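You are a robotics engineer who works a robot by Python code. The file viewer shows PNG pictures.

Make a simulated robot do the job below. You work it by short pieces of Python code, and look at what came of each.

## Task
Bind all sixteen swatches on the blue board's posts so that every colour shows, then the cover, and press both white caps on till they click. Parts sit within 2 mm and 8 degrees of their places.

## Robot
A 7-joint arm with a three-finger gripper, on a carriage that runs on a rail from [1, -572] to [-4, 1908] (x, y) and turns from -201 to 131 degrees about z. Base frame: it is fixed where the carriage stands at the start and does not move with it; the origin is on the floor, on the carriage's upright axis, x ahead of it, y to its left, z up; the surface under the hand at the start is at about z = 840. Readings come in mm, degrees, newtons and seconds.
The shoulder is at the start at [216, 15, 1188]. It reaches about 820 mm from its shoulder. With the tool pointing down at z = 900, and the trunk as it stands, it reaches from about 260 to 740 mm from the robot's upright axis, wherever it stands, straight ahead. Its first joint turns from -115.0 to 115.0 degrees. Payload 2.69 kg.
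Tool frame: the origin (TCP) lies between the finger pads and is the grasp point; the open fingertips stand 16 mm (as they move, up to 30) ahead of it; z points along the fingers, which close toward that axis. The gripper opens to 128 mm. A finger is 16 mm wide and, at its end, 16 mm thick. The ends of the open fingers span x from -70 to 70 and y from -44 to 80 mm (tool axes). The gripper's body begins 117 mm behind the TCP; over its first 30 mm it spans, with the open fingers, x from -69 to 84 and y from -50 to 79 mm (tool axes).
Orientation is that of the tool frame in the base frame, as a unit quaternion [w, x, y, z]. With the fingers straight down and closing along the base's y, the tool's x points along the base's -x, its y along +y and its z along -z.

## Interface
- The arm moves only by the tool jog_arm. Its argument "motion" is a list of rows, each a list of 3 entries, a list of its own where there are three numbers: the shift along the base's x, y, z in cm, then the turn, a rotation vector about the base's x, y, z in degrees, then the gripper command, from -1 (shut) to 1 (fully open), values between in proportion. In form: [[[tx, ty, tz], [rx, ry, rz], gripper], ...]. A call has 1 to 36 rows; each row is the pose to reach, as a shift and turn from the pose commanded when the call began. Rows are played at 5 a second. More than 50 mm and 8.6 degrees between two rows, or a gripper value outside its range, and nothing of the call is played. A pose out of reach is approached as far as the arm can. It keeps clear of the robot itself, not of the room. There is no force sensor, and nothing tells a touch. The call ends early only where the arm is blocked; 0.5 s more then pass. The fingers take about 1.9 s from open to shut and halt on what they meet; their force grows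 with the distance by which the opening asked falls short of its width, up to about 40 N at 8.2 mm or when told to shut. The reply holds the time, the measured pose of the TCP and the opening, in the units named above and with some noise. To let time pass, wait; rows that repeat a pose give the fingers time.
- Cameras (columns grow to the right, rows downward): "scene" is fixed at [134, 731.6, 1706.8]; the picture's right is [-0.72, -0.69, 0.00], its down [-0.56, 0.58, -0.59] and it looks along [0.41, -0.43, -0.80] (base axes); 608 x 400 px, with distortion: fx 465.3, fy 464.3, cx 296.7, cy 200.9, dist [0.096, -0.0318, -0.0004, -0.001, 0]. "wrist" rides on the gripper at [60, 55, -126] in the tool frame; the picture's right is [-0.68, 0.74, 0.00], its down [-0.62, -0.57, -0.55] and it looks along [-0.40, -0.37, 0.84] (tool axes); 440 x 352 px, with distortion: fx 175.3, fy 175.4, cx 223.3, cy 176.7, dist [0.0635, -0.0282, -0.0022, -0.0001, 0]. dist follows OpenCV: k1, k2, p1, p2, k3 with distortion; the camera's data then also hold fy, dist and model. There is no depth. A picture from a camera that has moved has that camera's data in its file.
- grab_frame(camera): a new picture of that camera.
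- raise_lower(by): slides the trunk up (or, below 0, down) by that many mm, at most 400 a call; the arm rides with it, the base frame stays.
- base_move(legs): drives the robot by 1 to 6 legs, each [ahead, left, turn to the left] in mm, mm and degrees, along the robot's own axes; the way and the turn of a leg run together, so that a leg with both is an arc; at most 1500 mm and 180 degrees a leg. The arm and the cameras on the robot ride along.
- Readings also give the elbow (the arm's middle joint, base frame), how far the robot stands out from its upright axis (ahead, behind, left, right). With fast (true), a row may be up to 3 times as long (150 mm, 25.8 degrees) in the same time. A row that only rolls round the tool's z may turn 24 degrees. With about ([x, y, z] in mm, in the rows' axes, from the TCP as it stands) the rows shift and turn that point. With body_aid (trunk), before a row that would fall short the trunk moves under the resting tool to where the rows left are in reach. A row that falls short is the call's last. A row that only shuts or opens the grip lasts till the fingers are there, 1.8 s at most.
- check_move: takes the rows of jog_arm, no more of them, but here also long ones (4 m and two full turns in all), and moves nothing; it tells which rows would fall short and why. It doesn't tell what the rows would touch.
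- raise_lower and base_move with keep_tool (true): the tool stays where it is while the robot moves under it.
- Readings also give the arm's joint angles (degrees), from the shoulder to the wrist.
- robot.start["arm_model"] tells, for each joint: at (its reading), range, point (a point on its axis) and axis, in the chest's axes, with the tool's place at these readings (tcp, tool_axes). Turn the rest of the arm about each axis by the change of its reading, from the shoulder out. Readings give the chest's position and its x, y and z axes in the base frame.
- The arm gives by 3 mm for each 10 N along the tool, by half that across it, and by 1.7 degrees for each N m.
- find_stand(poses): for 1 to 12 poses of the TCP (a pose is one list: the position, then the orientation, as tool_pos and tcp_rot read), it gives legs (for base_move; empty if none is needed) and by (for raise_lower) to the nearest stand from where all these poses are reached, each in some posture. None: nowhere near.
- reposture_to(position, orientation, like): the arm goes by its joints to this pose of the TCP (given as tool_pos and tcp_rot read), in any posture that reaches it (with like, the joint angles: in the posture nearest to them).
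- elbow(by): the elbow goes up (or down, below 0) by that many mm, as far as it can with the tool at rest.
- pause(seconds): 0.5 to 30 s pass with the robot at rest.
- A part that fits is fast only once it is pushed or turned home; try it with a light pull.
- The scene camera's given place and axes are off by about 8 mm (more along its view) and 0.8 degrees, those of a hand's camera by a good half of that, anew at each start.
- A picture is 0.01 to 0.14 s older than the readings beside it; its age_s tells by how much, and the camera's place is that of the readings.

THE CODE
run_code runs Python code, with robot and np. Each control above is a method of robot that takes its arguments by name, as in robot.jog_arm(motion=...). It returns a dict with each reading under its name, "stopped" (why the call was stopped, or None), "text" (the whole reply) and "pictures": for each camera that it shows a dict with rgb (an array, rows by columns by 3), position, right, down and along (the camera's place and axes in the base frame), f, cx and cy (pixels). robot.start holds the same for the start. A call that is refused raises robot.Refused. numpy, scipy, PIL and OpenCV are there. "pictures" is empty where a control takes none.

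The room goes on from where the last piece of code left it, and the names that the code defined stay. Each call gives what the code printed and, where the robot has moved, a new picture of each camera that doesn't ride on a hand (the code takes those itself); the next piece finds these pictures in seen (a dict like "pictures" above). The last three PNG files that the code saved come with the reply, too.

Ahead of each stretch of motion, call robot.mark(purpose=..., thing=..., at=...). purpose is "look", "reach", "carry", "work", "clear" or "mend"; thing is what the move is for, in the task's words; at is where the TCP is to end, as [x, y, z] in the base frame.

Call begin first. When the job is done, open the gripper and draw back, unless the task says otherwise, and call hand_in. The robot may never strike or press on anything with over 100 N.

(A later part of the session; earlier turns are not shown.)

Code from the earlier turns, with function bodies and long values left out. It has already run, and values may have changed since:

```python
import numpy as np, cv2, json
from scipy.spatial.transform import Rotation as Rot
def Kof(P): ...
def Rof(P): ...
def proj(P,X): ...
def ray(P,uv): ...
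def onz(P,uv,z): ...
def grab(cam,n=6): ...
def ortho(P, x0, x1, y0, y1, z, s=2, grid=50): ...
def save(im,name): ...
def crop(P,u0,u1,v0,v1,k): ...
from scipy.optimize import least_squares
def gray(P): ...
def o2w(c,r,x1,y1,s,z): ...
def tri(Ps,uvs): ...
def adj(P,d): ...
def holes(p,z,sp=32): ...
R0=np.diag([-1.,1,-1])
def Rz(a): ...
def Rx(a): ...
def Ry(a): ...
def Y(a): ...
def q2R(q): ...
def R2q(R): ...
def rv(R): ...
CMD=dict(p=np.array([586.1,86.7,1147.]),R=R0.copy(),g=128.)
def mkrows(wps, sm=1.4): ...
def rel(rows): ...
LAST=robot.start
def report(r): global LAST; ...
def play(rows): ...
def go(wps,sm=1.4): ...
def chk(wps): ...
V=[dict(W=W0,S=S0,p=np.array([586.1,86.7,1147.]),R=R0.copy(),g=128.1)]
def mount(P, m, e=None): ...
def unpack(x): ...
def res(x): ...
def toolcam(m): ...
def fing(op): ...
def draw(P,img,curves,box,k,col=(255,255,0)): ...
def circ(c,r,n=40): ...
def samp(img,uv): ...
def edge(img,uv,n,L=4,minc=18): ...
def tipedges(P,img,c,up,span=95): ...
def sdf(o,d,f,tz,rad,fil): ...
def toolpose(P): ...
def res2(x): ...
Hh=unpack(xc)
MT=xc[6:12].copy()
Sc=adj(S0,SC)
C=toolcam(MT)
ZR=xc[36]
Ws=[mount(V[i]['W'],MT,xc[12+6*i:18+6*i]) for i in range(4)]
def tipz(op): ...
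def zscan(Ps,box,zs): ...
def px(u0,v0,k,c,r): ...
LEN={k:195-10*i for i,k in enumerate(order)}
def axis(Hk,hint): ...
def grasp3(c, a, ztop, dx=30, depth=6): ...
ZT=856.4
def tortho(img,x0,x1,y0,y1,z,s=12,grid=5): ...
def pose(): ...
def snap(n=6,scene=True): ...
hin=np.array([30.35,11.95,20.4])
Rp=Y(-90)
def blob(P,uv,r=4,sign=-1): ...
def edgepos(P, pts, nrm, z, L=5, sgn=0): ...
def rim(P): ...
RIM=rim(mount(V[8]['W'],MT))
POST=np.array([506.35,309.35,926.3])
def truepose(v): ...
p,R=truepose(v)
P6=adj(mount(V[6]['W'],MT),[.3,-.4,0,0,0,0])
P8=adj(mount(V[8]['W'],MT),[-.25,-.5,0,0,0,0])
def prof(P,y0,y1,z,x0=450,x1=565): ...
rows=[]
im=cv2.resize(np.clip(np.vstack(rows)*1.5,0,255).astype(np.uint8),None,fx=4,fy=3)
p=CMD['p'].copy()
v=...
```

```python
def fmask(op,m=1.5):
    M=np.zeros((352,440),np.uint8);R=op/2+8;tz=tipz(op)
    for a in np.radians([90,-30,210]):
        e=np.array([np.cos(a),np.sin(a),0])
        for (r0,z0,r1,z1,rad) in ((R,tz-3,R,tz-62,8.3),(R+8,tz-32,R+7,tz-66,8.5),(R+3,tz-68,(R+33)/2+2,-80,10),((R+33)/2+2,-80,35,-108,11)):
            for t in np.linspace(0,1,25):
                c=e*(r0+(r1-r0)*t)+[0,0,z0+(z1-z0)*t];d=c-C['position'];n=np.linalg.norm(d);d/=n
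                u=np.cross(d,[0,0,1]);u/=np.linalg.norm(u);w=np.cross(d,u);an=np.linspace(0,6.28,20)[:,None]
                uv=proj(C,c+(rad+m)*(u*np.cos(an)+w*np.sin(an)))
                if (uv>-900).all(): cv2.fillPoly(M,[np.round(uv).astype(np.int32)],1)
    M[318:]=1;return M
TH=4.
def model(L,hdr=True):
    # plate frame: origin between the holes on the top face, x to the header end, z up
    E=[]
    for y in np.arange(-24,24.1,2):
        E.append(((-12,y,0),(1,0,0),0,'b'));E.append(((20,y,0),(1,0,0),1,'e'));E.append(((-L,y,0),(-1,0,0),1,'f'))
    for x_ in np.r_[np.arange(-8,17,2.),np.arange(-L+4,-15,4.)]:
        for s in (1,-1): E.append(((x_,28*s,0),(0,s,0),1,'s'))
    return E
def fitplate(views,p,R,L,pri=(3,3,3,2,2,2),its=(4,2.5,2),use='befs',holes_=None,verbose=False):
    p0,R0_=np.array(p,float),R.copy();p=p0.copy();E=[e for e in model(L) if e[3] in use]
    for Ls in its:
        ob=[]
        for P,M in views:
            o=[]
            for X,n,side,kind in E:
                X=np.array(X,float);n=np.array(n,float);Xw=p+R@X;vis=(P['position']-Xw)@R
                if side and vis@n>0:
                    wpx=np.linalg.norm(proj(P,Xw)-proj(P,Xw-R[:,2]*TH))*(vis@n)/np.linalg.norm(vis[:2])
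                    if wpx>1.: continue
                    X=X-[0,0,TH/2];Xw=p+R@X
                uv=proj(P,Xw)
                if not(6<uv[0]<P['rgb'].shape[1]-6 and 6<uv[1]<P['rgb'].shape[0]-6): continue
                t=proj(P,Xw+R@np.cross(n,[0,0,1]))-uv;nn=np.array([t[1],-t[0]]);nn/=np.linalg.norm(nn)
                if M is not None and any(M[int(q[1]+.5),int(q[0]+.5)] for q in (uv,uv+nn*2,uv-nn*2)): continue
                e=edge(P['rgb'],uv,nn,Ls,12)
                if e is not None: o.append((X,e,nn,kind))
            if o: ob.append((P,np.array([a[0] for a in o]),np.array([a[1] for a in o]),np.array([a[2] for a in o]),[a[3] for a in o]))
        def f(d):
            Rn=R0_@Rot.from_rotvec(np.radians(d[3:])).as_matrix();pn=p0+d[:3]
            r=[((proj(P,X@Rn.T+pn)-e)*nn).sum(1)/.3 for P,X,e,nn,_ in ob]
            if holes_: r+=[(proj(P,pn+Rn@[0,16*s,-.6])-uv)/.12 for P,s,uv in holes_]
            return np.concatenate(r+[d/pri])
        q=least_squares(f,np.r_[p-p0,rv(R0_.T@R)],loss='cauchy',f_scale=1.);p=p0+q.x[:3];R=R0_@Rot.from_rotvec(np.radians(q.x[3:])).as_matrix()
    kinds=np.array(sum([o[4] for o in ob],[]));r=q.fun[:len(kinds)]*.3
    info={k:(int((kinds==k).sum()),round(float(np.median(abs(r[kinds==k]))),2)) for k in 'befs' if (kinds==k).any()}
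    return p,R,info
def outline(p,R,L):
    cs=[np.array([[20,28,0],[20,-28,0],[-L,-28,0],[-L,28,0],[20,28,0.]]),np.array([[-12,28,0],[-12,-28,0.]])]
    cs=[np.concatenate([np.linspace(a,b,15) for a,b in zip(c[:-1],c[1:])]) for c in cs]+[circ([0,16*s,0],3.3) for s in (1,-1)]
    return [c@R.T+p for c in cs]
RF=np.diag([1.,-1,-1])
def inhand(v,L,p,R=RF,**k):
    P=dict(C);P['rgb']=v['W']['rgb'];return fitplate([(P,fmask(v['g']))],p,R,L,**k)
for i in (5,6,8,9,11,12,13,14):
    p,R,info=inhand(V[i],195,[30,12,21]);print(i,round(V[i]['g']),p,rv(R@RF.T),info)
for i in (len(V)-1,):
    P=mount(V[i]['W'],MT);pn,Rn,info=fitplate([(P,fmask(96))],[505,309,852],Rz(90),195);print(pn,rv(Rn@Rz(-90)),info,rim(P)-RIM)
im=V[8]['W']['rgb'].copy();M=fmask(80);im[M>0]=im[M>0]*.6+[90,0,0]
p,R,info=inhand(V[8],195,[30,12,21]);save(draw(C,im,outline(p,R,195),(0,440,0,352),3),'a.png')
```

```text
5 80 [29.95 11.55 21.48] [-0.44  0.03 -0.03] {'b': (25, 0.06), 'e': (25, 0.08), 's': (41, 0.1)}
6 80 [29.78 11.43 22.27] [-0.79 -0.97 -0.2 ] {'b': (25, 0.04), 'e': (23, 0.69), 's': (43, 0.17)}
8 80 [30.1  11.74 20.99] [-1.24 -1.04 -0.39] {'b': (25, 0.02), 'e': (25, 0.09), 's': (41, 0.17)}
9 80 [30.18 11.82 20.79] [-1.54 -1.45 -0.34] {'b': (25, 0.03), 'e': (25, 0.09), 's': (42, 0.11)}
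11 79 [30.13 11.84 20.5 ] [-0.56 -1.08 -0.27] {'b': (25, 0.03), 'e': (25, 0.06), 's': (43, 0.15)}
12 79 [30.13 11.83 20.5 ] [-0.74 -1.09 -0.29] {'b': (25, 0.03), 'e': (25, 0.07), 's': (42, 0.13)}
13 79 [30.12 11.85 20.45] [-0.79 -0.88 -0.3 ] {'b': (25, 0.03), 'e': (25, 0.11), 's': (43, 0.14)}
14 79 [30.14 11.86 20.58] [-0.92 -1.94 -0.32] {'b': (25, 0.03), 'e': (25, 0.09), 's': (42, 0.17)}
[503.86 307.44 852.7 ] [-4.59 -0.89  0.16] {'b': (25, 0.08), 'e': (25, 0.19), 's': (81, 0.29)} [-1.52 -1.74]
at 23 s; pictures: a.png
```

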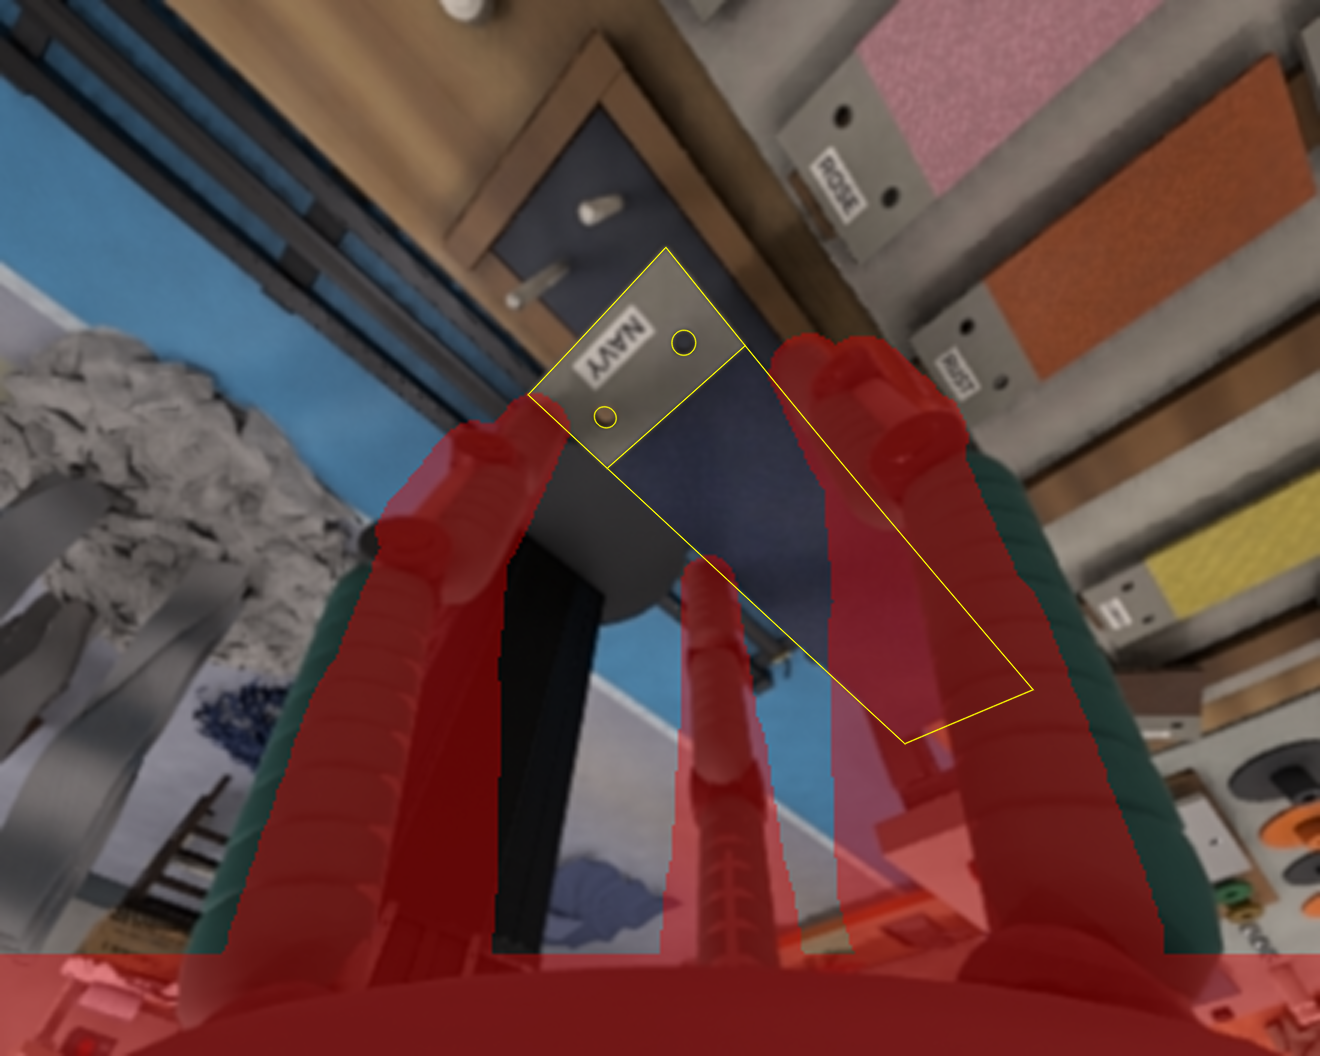

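```python
def fmask(op,m=1.3):
    M=np.zeros((352,440),np.uint8);R=op/2+8;tz=tipz(op)
    for a in np.radians([90,-30,210]):
        e=np.array([np.cos(a),np.sin(a),0])
        for (r0,z0,r1,z1,rad) in ((R,tz-3,R,tz-62,8.),(R+8,tz-32,R+8,tz-66,8.),(R+5,tz-68,47,-108,9.)):
            for t in np.linspace(0,1,30):
                c=e*(r0+(r1-r0)*t)+[0,0,z0+(z1-z0)*t];d=c-C['position'];n=np.linalg.norm(d);d/=n
                u=np.cross(d,[0,0,1]);u/=np.linalg.norm(u);w=np.cross(d,u);an=np.linspace(0,6.28,20)[:,None]
                uv=proj(C,c+(rad+m)*(u*np.cos(an)+w*np.sin(an)))
                if (uv>-900).all(): cv2.fillPoly(M,[np.round(uv).astype(np.int32)],1)
    M[318:]=1;return M
for i in (5,8,12,13): print(inhand(V[i],195,[30,12,21],pri=(3,3,1,.3,.3,1))[::2])
BY=0.
def base(y,keep):
    global BY
    b0=np.array(LAST['robot x, y, heading']);r=robot.base_move(legs=[[0,y-BY,0]],keep_tool=keep);b1=np.array(r['robot x, y, heading'])
    d=b1-b0;print('base',b1,'moved',d,r['chest position']);BY=b1[1]
    if not keep: CMD['p']=CMD['p']+[-.002*d[1],d[1],0]
    report(r)
    if r['stopped']: print(r['text']);raise RuntimeError('stopped')
def hopen(v,k,r=8):
    # where the holes of k lie as the hand sees them, against the map
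    P=mount(v['W'],MT);uv=[blob(P,u,r) for u in proj(P,Hh[k])];X=onz(P,uv,ZR);return (X-v['p'])@v['R']
pg,Rg=grasp3(Hh['sand'].mean(0),axis(Hh['sand'],[-1,0]),ZT,dx=31);print(pg,rv(Rg@R0.T))
robot.mark(purpose='reach',thing='sand swatch',at=pg.round().tolist())
base(275,True)
v=snap();print(truepose(v)[0])
chk([(pg+[0,0,30],Rg),(pg,Rg)])
```

```text
(array([29.95, 11.58, 21.52]), {'b': (25, 0.05), 'e': (25, 0.08), 'f': (6, 0.04), 's': (55, 0.14)})
(array([30.07, 11.74, 21.06]), {'b': (25, 0.05), 'e': (25, 0.1), 'f': (6, 0.17), 's': (56, 0.16)})
(array([30.1 , 11.82, 20.41]), {'b': (25, 0.06), 'e': (25, 0.14), 'f': (6, 0.24), 's': (57, 0.15)})
(array([30.12, 11.85, 20.32]), {'b': (25, 0.05), 'e': (25, 0.12), 'f': (6, 0.29), 's': (58, 0.17)})
[713.13 432.43 877.79] [ 0.    0.   -0.41]
base [ -0.9 282.1   0. ] moved [  0.6 281.4   0. ] [-0.7, 277.7, 1208.3]
t 29.4 pos [492.3 284.8 961.6] err [-1.5  7.1 -0.4] rot err [-0.08  0.08  0.49] grip 95.8 j [-22.4, 33.2, 29.0, 128.0, -6.9, 26.7, 72.5] stopped None
  settled 0 at [491.25 284.01 961.03] err [-2.55  6.31 -0.97] rot [-0.18 -0.06  0.3 ]
[493.48 284.21 961.03]
every row is in reach
at 29 s; pictures: scene
```

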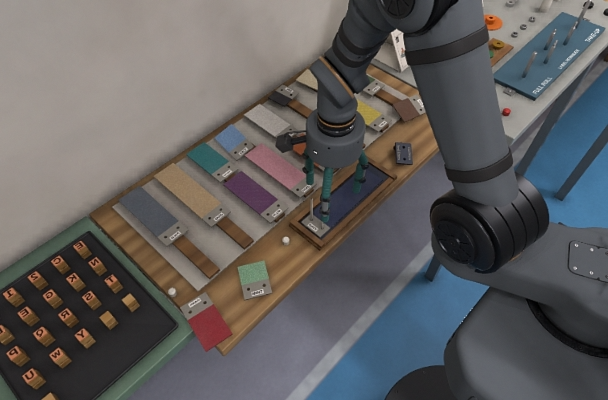

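```python
CMD['p']=np.array([493.4,284.,962.]);EO=np.zeros(3)
def mid(Ra,Rb,t): return Rot.from_rotvec(np.radians(rv(Rb@Ra.T))*t).as_matrix()@Ra
def reach(pg,Rg,op=96,up=32):
    p0=CMD['p'];h=pg+[0,0,up];t=min(.6,110/np.linalg.norm((h-p0)[:2]))
    m=p0+(h-p0)*t;m[2]=max(p0[2],h[2])
    go([(m,mid(CMD['R'],Rg,t),op,40),(h,Rg,op,36),(pg,Rg,op,14)])
reach(pg,Rg)
v=snap();p,R,info=inhand(v,LEN['sand'],[31,12,21.4],pri=(4,4,2,.3,.3,2),its=(7,4,2.5,2));print(p,rv(R@RF.T),info,hopen(v,'sand'))
save(draw(C,v['W']['rgb'],outline(p,R,LEN['sand']),(0,440,0,352),3),'a.png')
```

```text
t 32.9 pos [711.2 432.5 877.6] err [-1.93  0.07 -0.19] rot err [-0.11  0.    0.53] grip 95.8 j [-12.3, -1.0, 79.5, 36.1, -21.4, 76.0, -7.8] stopped None
  settled 0 at [714.51 432.63 876.93] err [ 1.38  0.2  -0.86] rot [-0.02 -0.11  0.49]
[30.28 11.69 20.38] [-0.94  0.13 -0.1 ] {'b': (25, 0.13), 'e': (20, 0.08), 'f': (11, 0.07), 's': (78, 0.23)} [[30.4  27.98 20.85]
 [30.62 -4.03 20.86]]
at 33 s; pictures: scene, a.png
```

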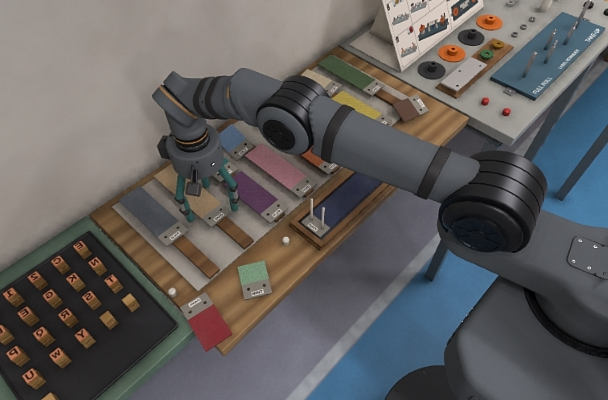

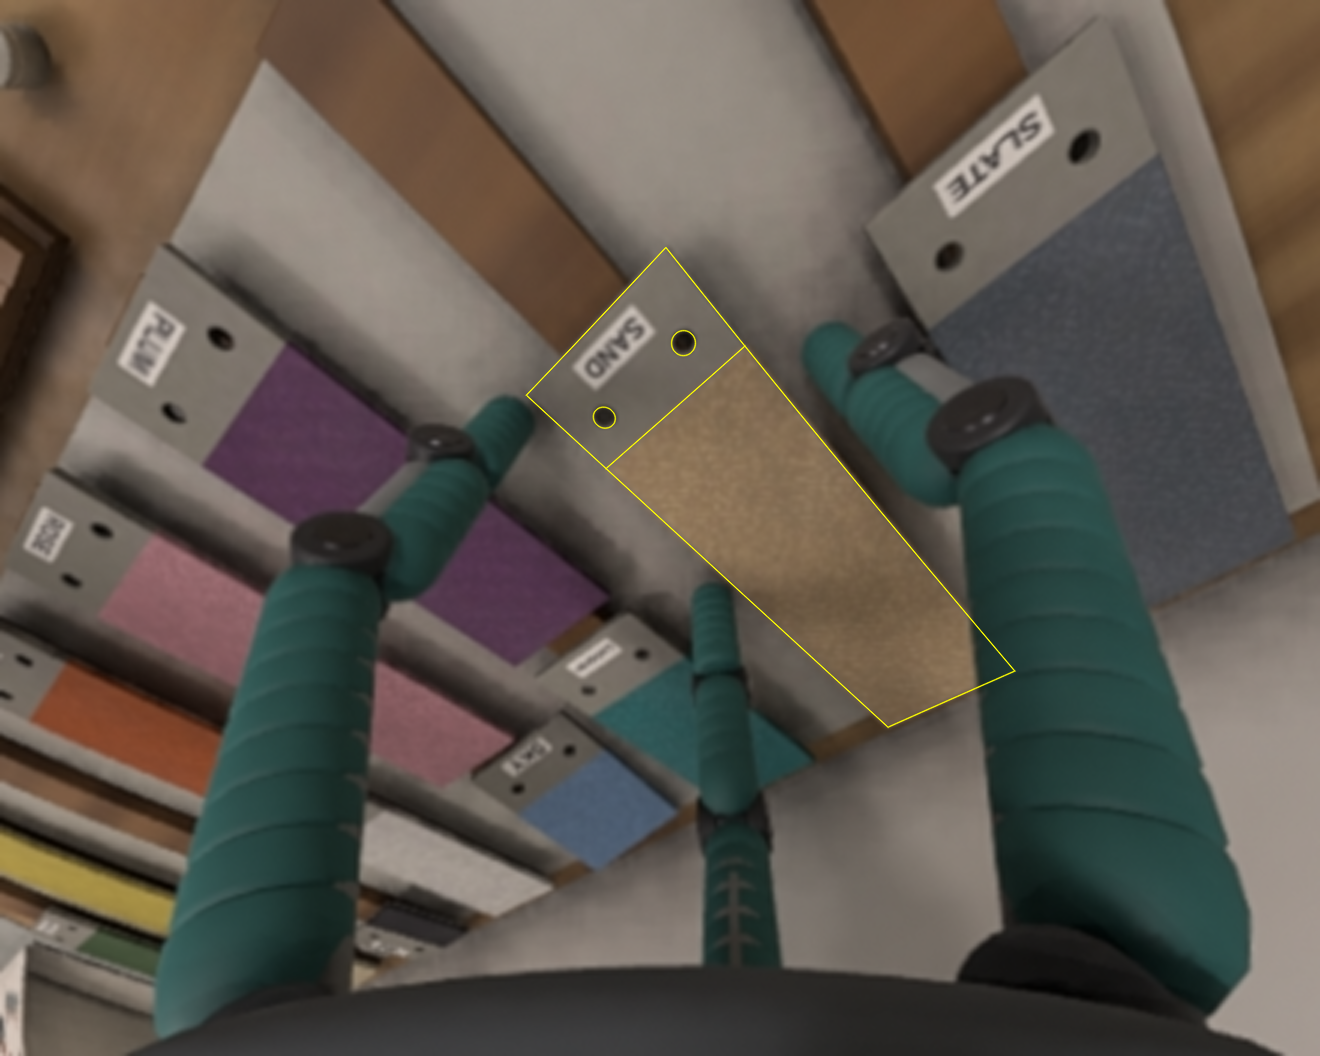

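```python
G3=73.
def carry(hin,Rp,g=None,lift=24,zc=13,via=None):
    p0=CMD['p'].copy();tg=POST+[0,0,7.5]-Rp@hin+EO;m=p0+(tg-p0)*.45;m[2]=tg[2]+zc
    go([(p0+[0,0,lift],None,g,14),(m,mid(CMD['R'],Rp,.5),g,36),(tg+[0,0,zc],Rp,g,32),(tg,Rp,g,7)])
def offs(L,h0,Rh=RF,pri=(2,2,1,.3,.3,1),show=True):
    v=snap(8);p,R,info=inhand(v,L,h0,Rh,pri=pri,its=(3,2,2));pt,Rt=truepose(v);e=pt+Rt@p-POST;Rw=Rt@R
    print('in hand',p,rv(Rh.T@R),info,'\noffset',e,'plate turn',rv(Rw@Rz(-90)))
    if show:
        P=dict(C);P['rgb']=v['W']['rgb'];u,w=np.round(proj(C,p)).astype(int)
        save(np.hstack([draw(C,v['W']['rgb']*1.3,outline(p,R,L),(u-50,u+50,max(w-60,0),max(w-60,0)+100),7),cv2.resize(ortho(mount(v['W'],MT),490,560,290,360,852,10,10),(700,700))]),'a.png')
    return e,p,R,Rw
play([(CMD['p'],CMD['R'],G3)])
v=snap();hin,R,info=inhand(v,LEN['sand'],[30.5,11.8,21],pri=(3,3,1,.3,.3,1));print(hin,rv(R@RF.T),info)
assert 77<LAST['grip_width']<82
robot.mark(purpose='carry',thing='sand swatch',at=[494,279,882])
EO=np.array([-.3,-.8,0])
carry(hin,Y(-90))
e,hin,R,Rw=offs(LEN['sand'],hin)
```

```text
t 34.0 pos [711.2 432.5 877.7] err [-1.93  0.07 -0.09] rot err [-0.11  0.    0.53] grip 79.5 j [-12.3, -1.0, 79.4, 36.3, -21.4, 75.8, -7.7] stopped None
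  settled 0 at [714.45 432.74 877.05] err [ 1.32  0.3  -0.74] rot [-0.02 -0.13  0.49]
[30.1  11.38 20.52] [-2.05  0.03 -0.05] {'b': (25, 0.18), 'e': (21, 0.08), 'f': (7, 0.15), 's': (57, 0.14)}
t 37.5 pos [493.3 277.6 954. ] err [-1.37 -0.85 -0.32] rot err [-0.    0.16  0.65] grip 79.1 j [-19.1, 29.6, 30.2, 128.7, -6.6, 24.6, 73.3] stopped None
  settled 0 at [493.17 277.05 952.8 ] err [-1.5  -1.39 -1.53] rot [-0.17  0.12  0.6 ]
in hand [29.89 11.7  20.43] [-0.02 -0.02  0.15] {'b': (25, 0.11), 'e': (21, 0.25), 'f': (7, 0.18), 's': (57, 0.14)} 
offset [-0.74 -2.33  5.96] plate turn [-0.15  0.1   0.75]
at 38 s; pictures: scene, a.png
```

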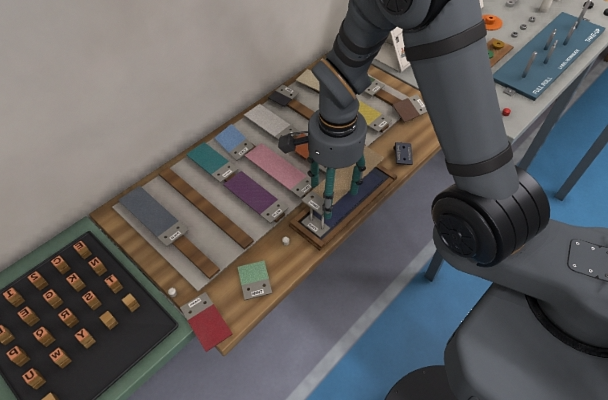

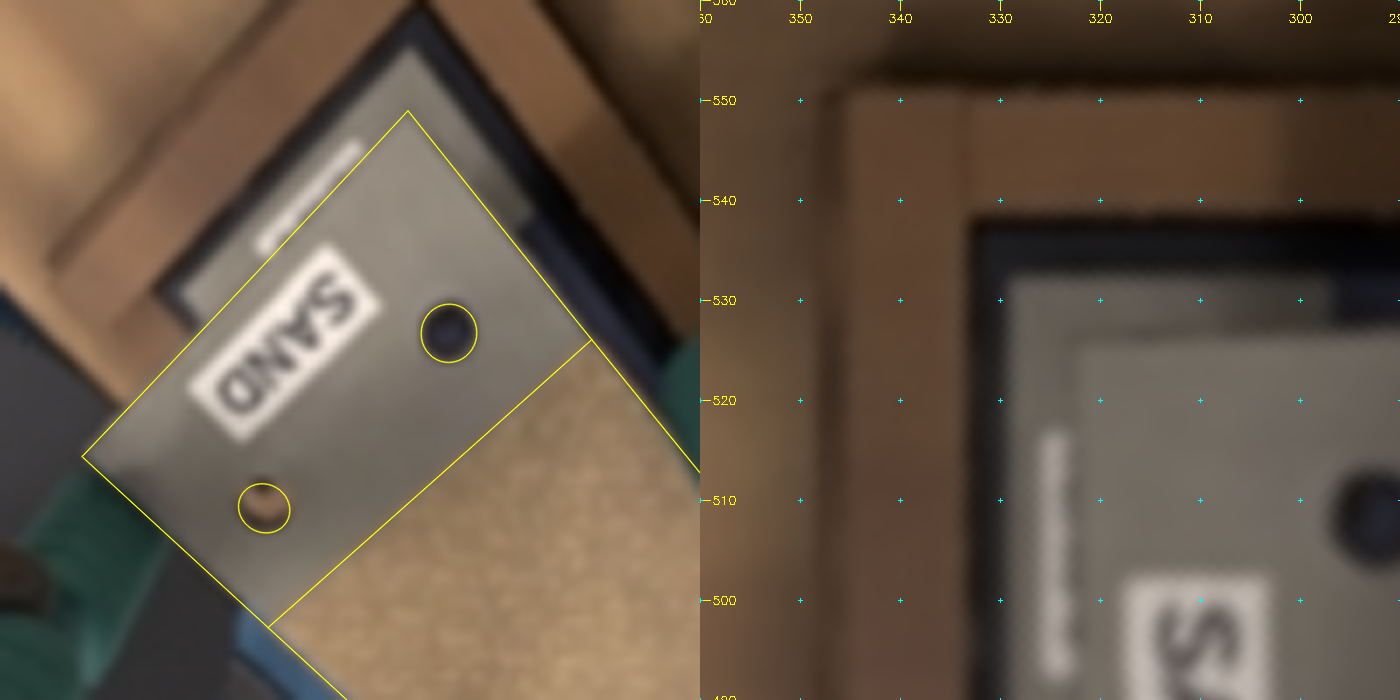

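```python
AIM=np.array([0,-.2,0])
def trimmed(e,hin,Rw,dz=0,level=False):
    t=rv(Rz(90)@Rw.T)
    if not level: t[:2]=0
    Rn=Rot.from_rotvec(np.radians(t)).as_matrix()@CMD['R']
    d=AIM-e;d[2]=dz
    return CMD['p']+CMD['R']@hin-Rn@hin+d,Rn
def enter(p,R,n=11):
    g=CMD['g'];play([(p+[0,0,-z],R,g) for z in (.5,2,5,8,n)])
    v=snap();ez=(v['p'][2]+LAST['tool_pos'][2])/2-CMD['p'][2];print('z lag',round(ez,1));return ez
def holeview(v,hin,R=RF):
    X=hin+np.arange(10,-10,-1/25)[:,None,None]*R[:,0]+np.arange(26,-26,-1/25)[None,:,None]*R[:,1]
    return np.clip(samp(v['W']['rgb'],proj(C,X))*1.5,0,255)
p,Rn=trimmed(e,hin,Rw);play([(p,Rn,G3)])
e,hin,R,Rw=offs(LEN['sand'],hin)
if np.linalg.norm((e-AIM)[:2])<1:
    p,Rn=trimmed(e,hin,Rw);ez=enter(p,Rn);save(np.vstack([holeview(V[-2],hin),holeview(V[-1],hin)]),'b.png')
```

```text
t 38.1 pos [493.4 280.6 953. ] err [-1.63 -0.13 -1.32] rot err [-0.16  0.16  0.26] grip 79.1 j [-19.5, 29.7, 30.3, 128.5, -6.6, 24.8, 74.6] stopped None
  settled 0 at [494.09 280.74 953.28] err [-0.93  0.01 -1.04] rot [-0.16  0.22  0.34]
in hand [29.66 11.55 21.04] [0.05 0.03 0.05] {'b': (25, 0.17), 'e': (25, 0.58), 'f': (7, 0.09), 's': (57, 0.19)} 
offset [0.77 0.02 5.81] plate turn [-0.19  0.27 -0.36]
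t 39.6 pos [493.4 279.2 944.1] err [-1.04 -1.24  0.78] rot err [0.   0.16 0.39] grip 79.1 j [-19.6, 30.0, 32.2, 128.8, -5.8, 22.2, 74.4] stopped None
  settled 0 at [494.52 278.98 943.43] err [ 0.08 -1.46  0.11] rot [-0.09  0.14  0.51]
z lag 0.4
at 40 s; pictures: scene, a.png, b.png
```

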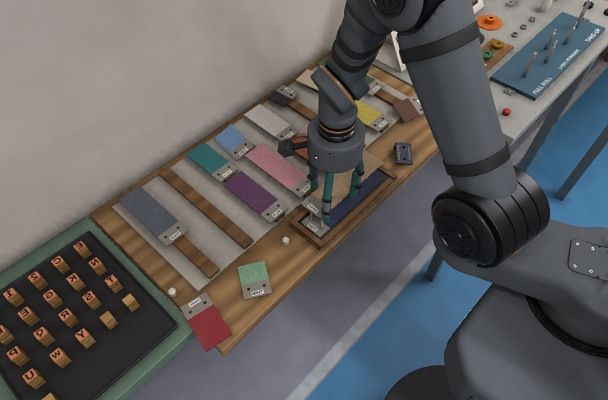

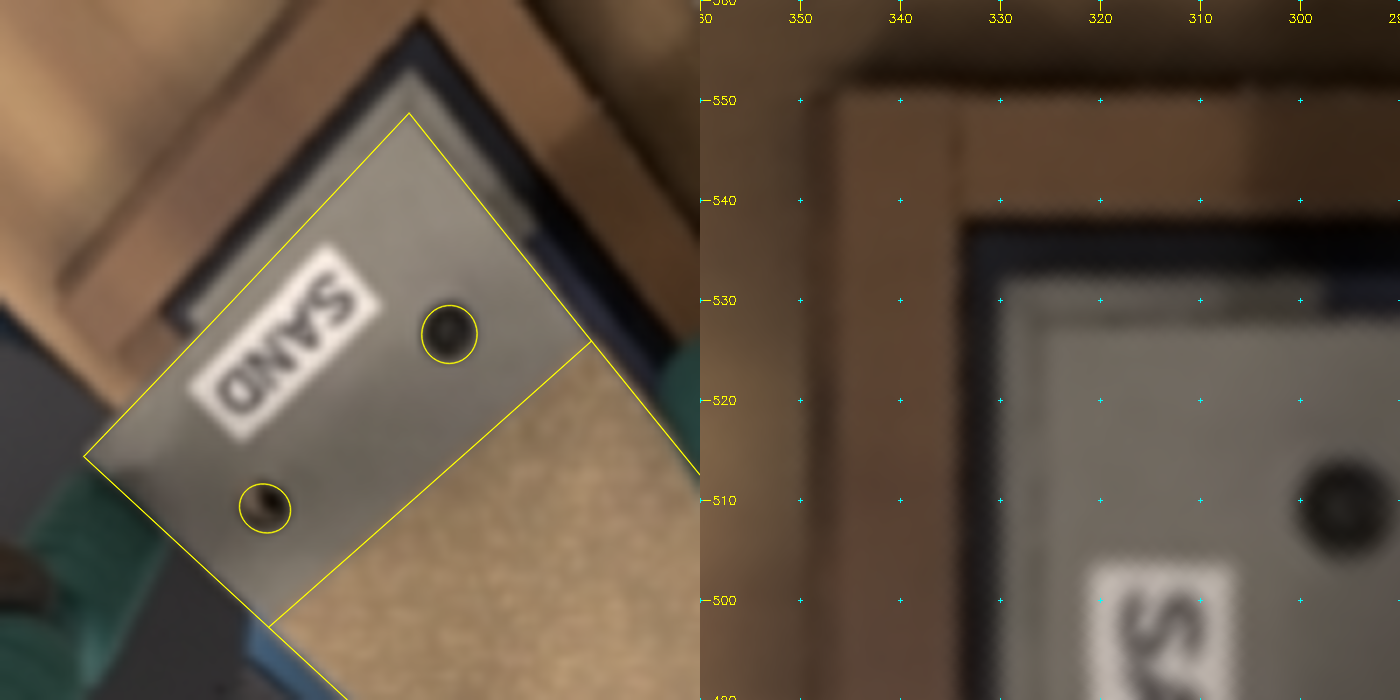

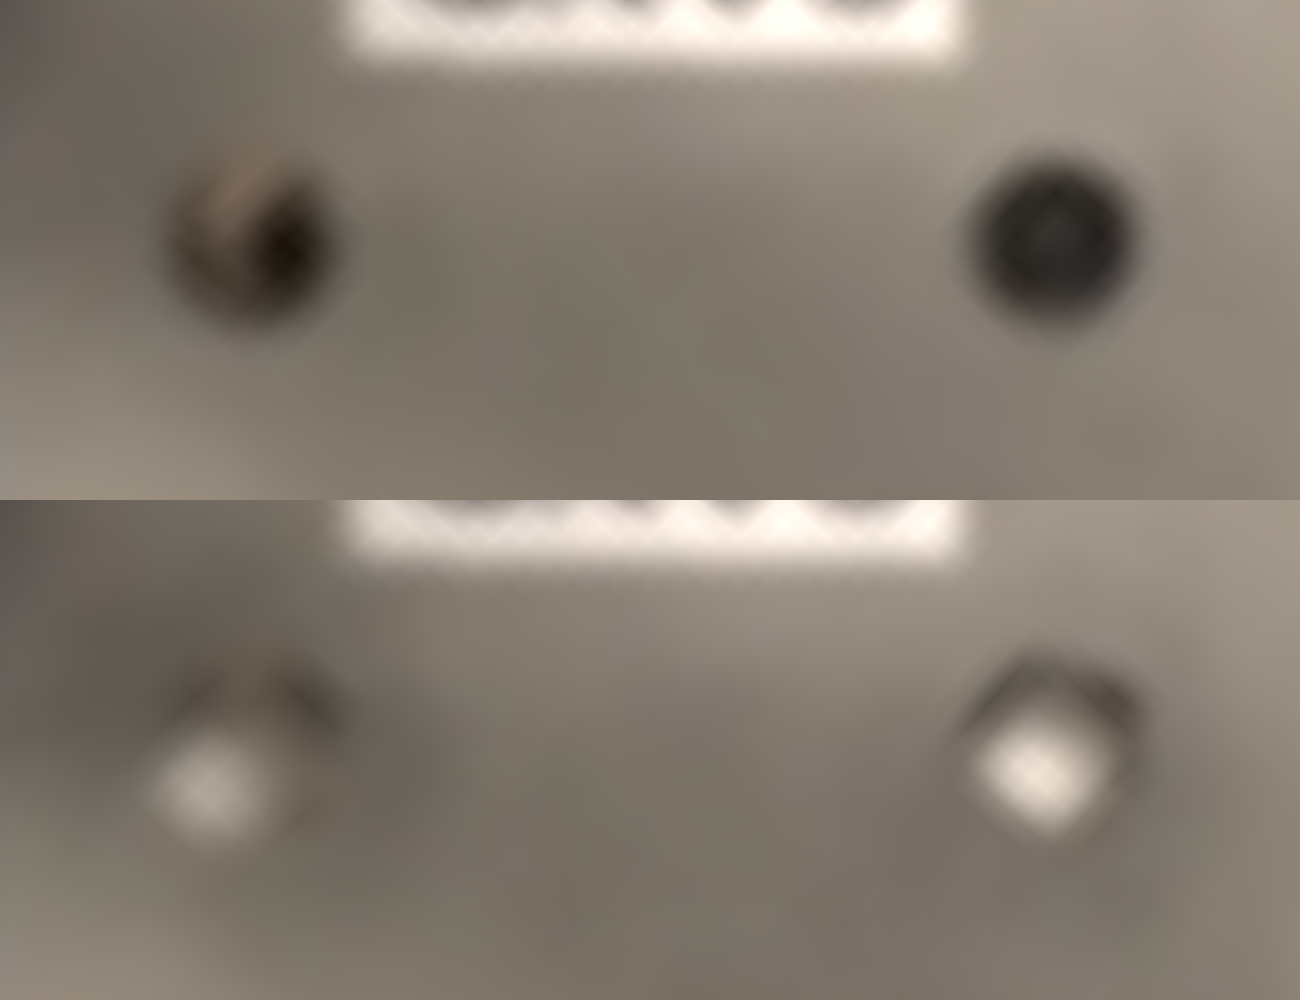

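```python
NST=1;ZB=848.3
def lower(zt,op=96,zup=962):
    p=CMD['p'].copy();R=CMD['R']
    if p[2]-zt>12: go([(np.r_[p[:2],zt+7],R,None,18),(np.r_[p[:2],zt],R,None,8)])
    elif p[2]-zt>.5: go([(np.r_[p[:2],zt],R,None,8)])
    v=snap();lag=(v['p'][2]+LAST['tool_pos'][2])/2-zt;print('z lag',round(lag,1));assert lag<3
def release(name,op=96,zup=962):
    global NST
    p=CMD['p'].copy();R=CMD['R'];robot.mark(purpose='clear',thing=name,at=[round(p[0]),round(p[1]),zup])
    play([(p,R,op)]);go([(np.r_[p[:2],zup],R,op,32)]);NST+=1
    v=snap();save(np.hstack([crop(v['W'],120,360,40,280,4),crop(v['S'],285,405,145,265,8)]),'r.png')
lower(881.5);release('sand swatch')
pg,Rg=grasp3(Hh['moss'].mean(0),axis(Hh['moss'],[-1,0]),ZT,dx=31);print(pg)
robot.mark(purpose='reach',thing='moss swatch',at=pg.round().tolist())
base(-40,False)
chk([(pg+[0,0,30],Rg),(pg,Rg)])
v=snap();P=mount(v['W'],MT);save(crop(v['W'],0,440,0,352,3),'w.png')
```

```text
t 41.1 pos [493.3 281.  881.6] err [-1.14  0.56  0.1 ] rot err [-0.08 -0.24  0.55] grip 79.1 j [-21.0, 32.0, 44.6, 127.9, -2.1, 8.4, 77.1] stopped None
  settled 0 at [493.42 279.49 881.54] err [-1.02 -0.95  0.04] rot [-0.15 -0.32  0.58]
z lag 0.1
t 41.8 pos [493.4 280.3 880.7] err [-1.04 -0.14 -0.8 ] rot err [-0.08 -0.24  0.55] grip 96.2 j [-21.0, 32.1, 44.8, 128.0, -2.1, 8.2, 77.1] stopped None
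t 43.0 pos [492.8 280.2 962.4] err [-1.64 -0.24  0.4 ] rot err [-0.08 -0.24  0.55] grip 96.2 j [-19.5, 29.7, 28.5, 129.2, -6.5, 25.6, 73.5] stopped None
  settled 0 at [492.73 279.12 961.94] err [-1.71 -1.32 -0.06] rot [-0.16 -0.14  0.51]
[ 724.64 -131.84  877.79]
base [  4.4 -43.5   0.3] moved [   5.3 -325.5    0.3] [0.2, -45.3, 1207.3]
t 45.5 pos [493.  -40.8 961.9] err [-2.09  4.26 -0.1 ] rot err [-0.   -0.16  0.55] grip 96.2 j [-19.4, 29.7, 28.6, 129.1, -6.5, 25.6, 73.4] stopped None
every row is in reach
  settled 0 at [494.62 -42.36 961.1 ] err [-0.47  2.7  -0.9 ] rot [-0.1  -0.21  0.54]
at 46 s; pictures: scene, r.png, w.png
```

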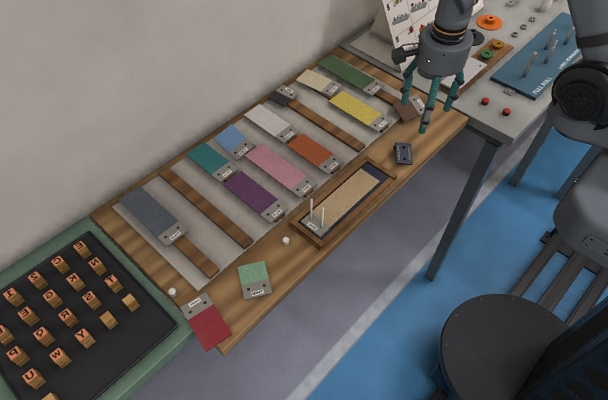

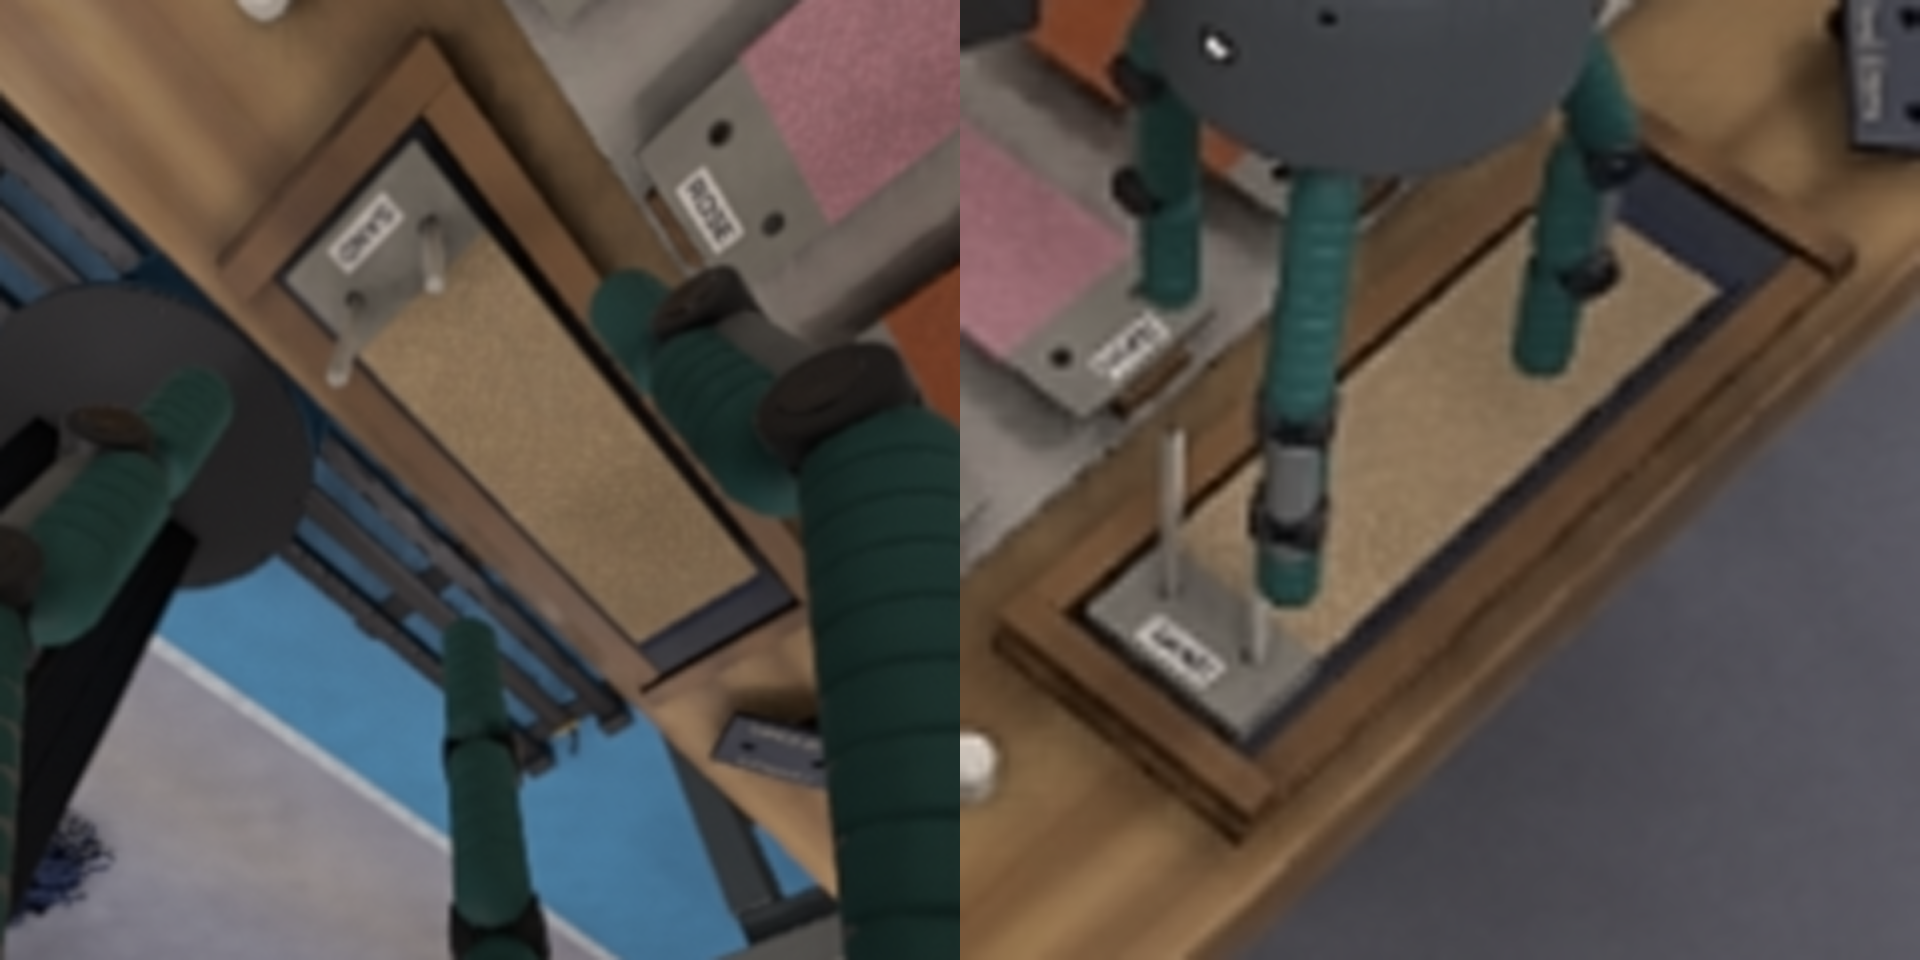

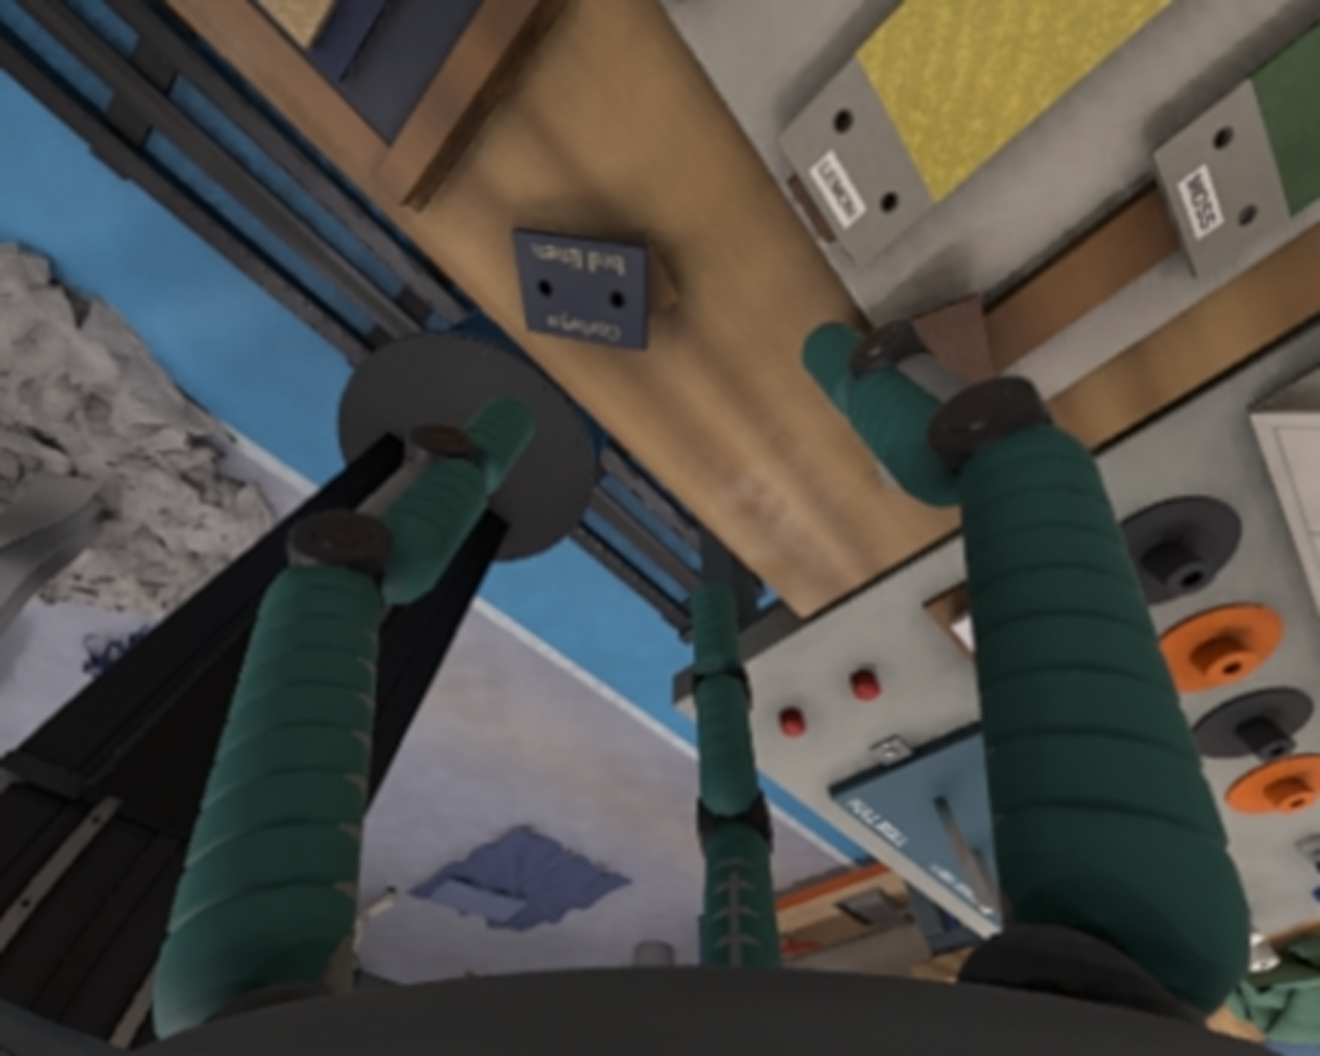

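```python
def locate(v,keys,r=6):
    P=mount(v['W'],MT);es=[]
    for k in keys:
        e=onz(P,[blob(P,u,r) for u in proj(P,Hh[k])],ZR)-Hh[k];es+=list(e)
    es=np.array(es);print('map error',es[:,:2].ravel());return v['p']-np.nanmedian(es,0)*[1,1,0]
pt=locate(V[-1],['yellow','moss']);print(pt)
print('poster foot',tri([Sc,Ws[1]],[px(260,40,8,1130,255),px(0,0,3,865,637)]),tri([Sc,Ws[0]],[px(260,40,8,1130,255),px(0,0,3,517,597)]))
for uv in (px(0,0,3,580,930),px(0,0,3,548,760)):
    d=ray(Ws[0],uv)[0];t=(-212-Ws[0]['position'][1])/d[1];print(Ws[0]['position']+d*t)
CMD['p']=np.array([494.6,-41.,962.])
```

```text
map error [ 0.35 -0.8   0.36 -0.73  0.44 -0.87  0.88 -1.11]
[494.23 -41.52 961.1 ]
poster foot (array([ 684.33, -237.18,  840.79]), np.float64(0.4249872835778365)) (array([ 685.79, -239.35,  839.06]), np.float64(0.4239647254762564))
[ 811.98 -212.   1112.52]
[ 753.66 -212.   1010.29]
at 46 s; pictures: none, as the robot has not moved
```

```python
def held(v,L,h0,Rh=RF,pri=(3,3,1,.05,.1,1)):
    P=dict(C);P['rgb']=v['W']['rgb'];M=fmask(v['g'])
    p,R,info=fitplate([(P,M)],h0,Rh,L,pri=pri,its=(6,3,2))
    hh=[(P,s,blob(P,proj(P,p+R@[0,16*s,0]),8)) for s in (1,-1)];hh=[h for h in hh if np.isfinite(h[2]).all()]
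    hb=[np.linalg.solve(np.c_[R[:,:2],-ray(P,h[2])[0]],P['position']-p+R[:,2]*.6)[:2] for h in hh]
    print('held',p,rv(Rh.T@R),info,'holes',np.ravel(hb));return p,R
def labshift(va,vb,p,R):
    # how far the label has moved in the picture, in mm on the plate
    X=p+np.arange(19,5,-.25)[:,None,None]*R[:,0]+np.arange(17,-17,-.25)[None,:,None]*R[:,1];uv=proj(C,X)
    a,b=[samp(v['W']['rgb'],uv).mean(2).astype(np.float32) for v in (va,vb)]
    try: cc,Wm=cv2.findTransformECC(a,b,np.eye(2,3,dtype=np.float32),cv2.MOTION_TRANSLATION,(3,60,1e-5),None,3)
    except Exception: return np.array([9.,9.])
    return -Wm[::-1,2]*.25
def offs2(vg,hin,Rh):
    v=snap(8);s=labshift(vg,v,hin,Rh);pt,Rt=truepose(v);e=pt+Rt@(hin+Rh[:,:2]@s)-POST;Rw=Rt@Rh
    print('label shift',s,'offset',e,'plate turn',rv(Rw@Rz(-90)));assert np.linalg.norm(s)<.8,'slipped'
    return e,Rw
def grab3(k,pg,Rg,dx=31):
    reach(pg,Rg)
    v=snap();p,R=held(v,LEN[k],[dx,12,21],pri=(4,4,2,.05,.1,2))
    if abs(p[1]-12)>3.5 or not 28.<p[0]<36 or abs(p[2]-21)>2.2:
        save(draw(C,v['W']['rgb'],outline(p,R,LEN[k]),(0,440,0,352),3),'a.png');raise RuntimeError('off')
    play([(CMD['p'],CMD['R'],G3)]);assert 77<LAST['grip_width']<82
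    vg=snap();hin,R=held(vg,LEN[k],[p[0],11.8,p[2]]);return vg,hin,R
def thread(vg,hin,Rh,level=False,tol=1.1):
    global EO
    for i in range(4):
        e,Rw=offs2(vg,hin,Rh);assert np.linalg.norm(e[:2])<5.5
        if i==0: EO=EO+(AIM-e)*[1,1,0]*.7
        p,Rn=trimmed(e,hin,Rw,level=level)
        if np.linalg.norm((e-AIM)[:2])<tol and np.linalg.norm(rv(Rn@CMD['R'].T))<1.: break
        play([(p,Rn,CMD['g'])])
    ez=enter(p,Rn);save(np.vstack([holeview(V[-2],hin,Rh),holeview(V[-1],hin,Rh)]),'b.png');return ez
vg,hin,Rh=grab3('moss',pg,Rg)
robot.mark(purpose='carry',thing='moss swatch',at=[494,279,885])
EO=np.array([-.2,-.5,0])
carry(hin,Y(-90.3))
ez=thread(vg,hin,Rh)
```

```text
t 49.0 pos [ 723.8 -131.8  876.9] err [-0.84  0.04 -0.89] rot err [ 0.34 -0.11  0.44] grip 96.2 j [7.8, 0.1, 77.9, 39.6, -20.0, 73.4, -28.5] stopped None
  settled 0 at [ 724.91 -131.66  877.1 ] err [ 0.27  0.18 -0.7 ] rot [ 0.45 -0.31  0.33]
held [29.89 11.   20.84] [-0.01  0.78  0.25] {'b': (25, 0.16), 'e': (22, 0.24), 'f': (13, 0.2), 's': (77, 0.13)} holes [  0.48  15.85   0.08 -16.05]
t 50.2 pos [ 723.9 -132.   877.2] err [-0.74 -0.16 -0.59] rot err [ 0.34 -0.11  0.44] grip 79.7 j [7.8, 0.1, 77.8, 39.8, -20.0, 73.3, -28.4] stopped None
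  settled 0 at [ 724.97 -131.83  877.46] err [ 0.33  0.01 -0.34] rot [ 0.44 -0.36  0.29]
held [30.23 11.86 20.57] [-0.01  0.73  0.3 ] {'b': (25, 0.16), 'e': (20, 0.19), 'f': (8, 0.19), 's': (52, 0.09)} holes [  0.38  16.04   0.14 -16.17]
t 54.6 pos [495.1 280.6 952.1] err [ 0.97  1.92 -2.27] rot err [-0.16 -0.16  0.3 ] grip 79.7 j [-41.7, 7.2, 41.8, 101.4, -11.4, 42.7, 114.0] stopped None
  settled 0 at [495.48 278.88 953.55] err [ 1.35  0.2  -0.83] rot [-0.23 -0.2   0.42]
label shift [0.07 0.02] offset [ 0.85 -0.17  6.59] plate turn [-0.96 -0.22  0.42]
t 55.9 pos [491.5 278.9 941.3] err [-1.56  0.16 -2.07] rot err [-0.16 -0.32  0.4 ] grip 79.7 j [-41.9, 7.6, 43.2, 102.3, -10.7, 40.1, 115.0] stopped None
  settled 0 at [491.04 278.11 940.17] err [-2.02 -0.63 -3.21] rot [-0.29 -0.15  0.35]
z lag -2.6
at 56 s; pictures: scene, b.png
```

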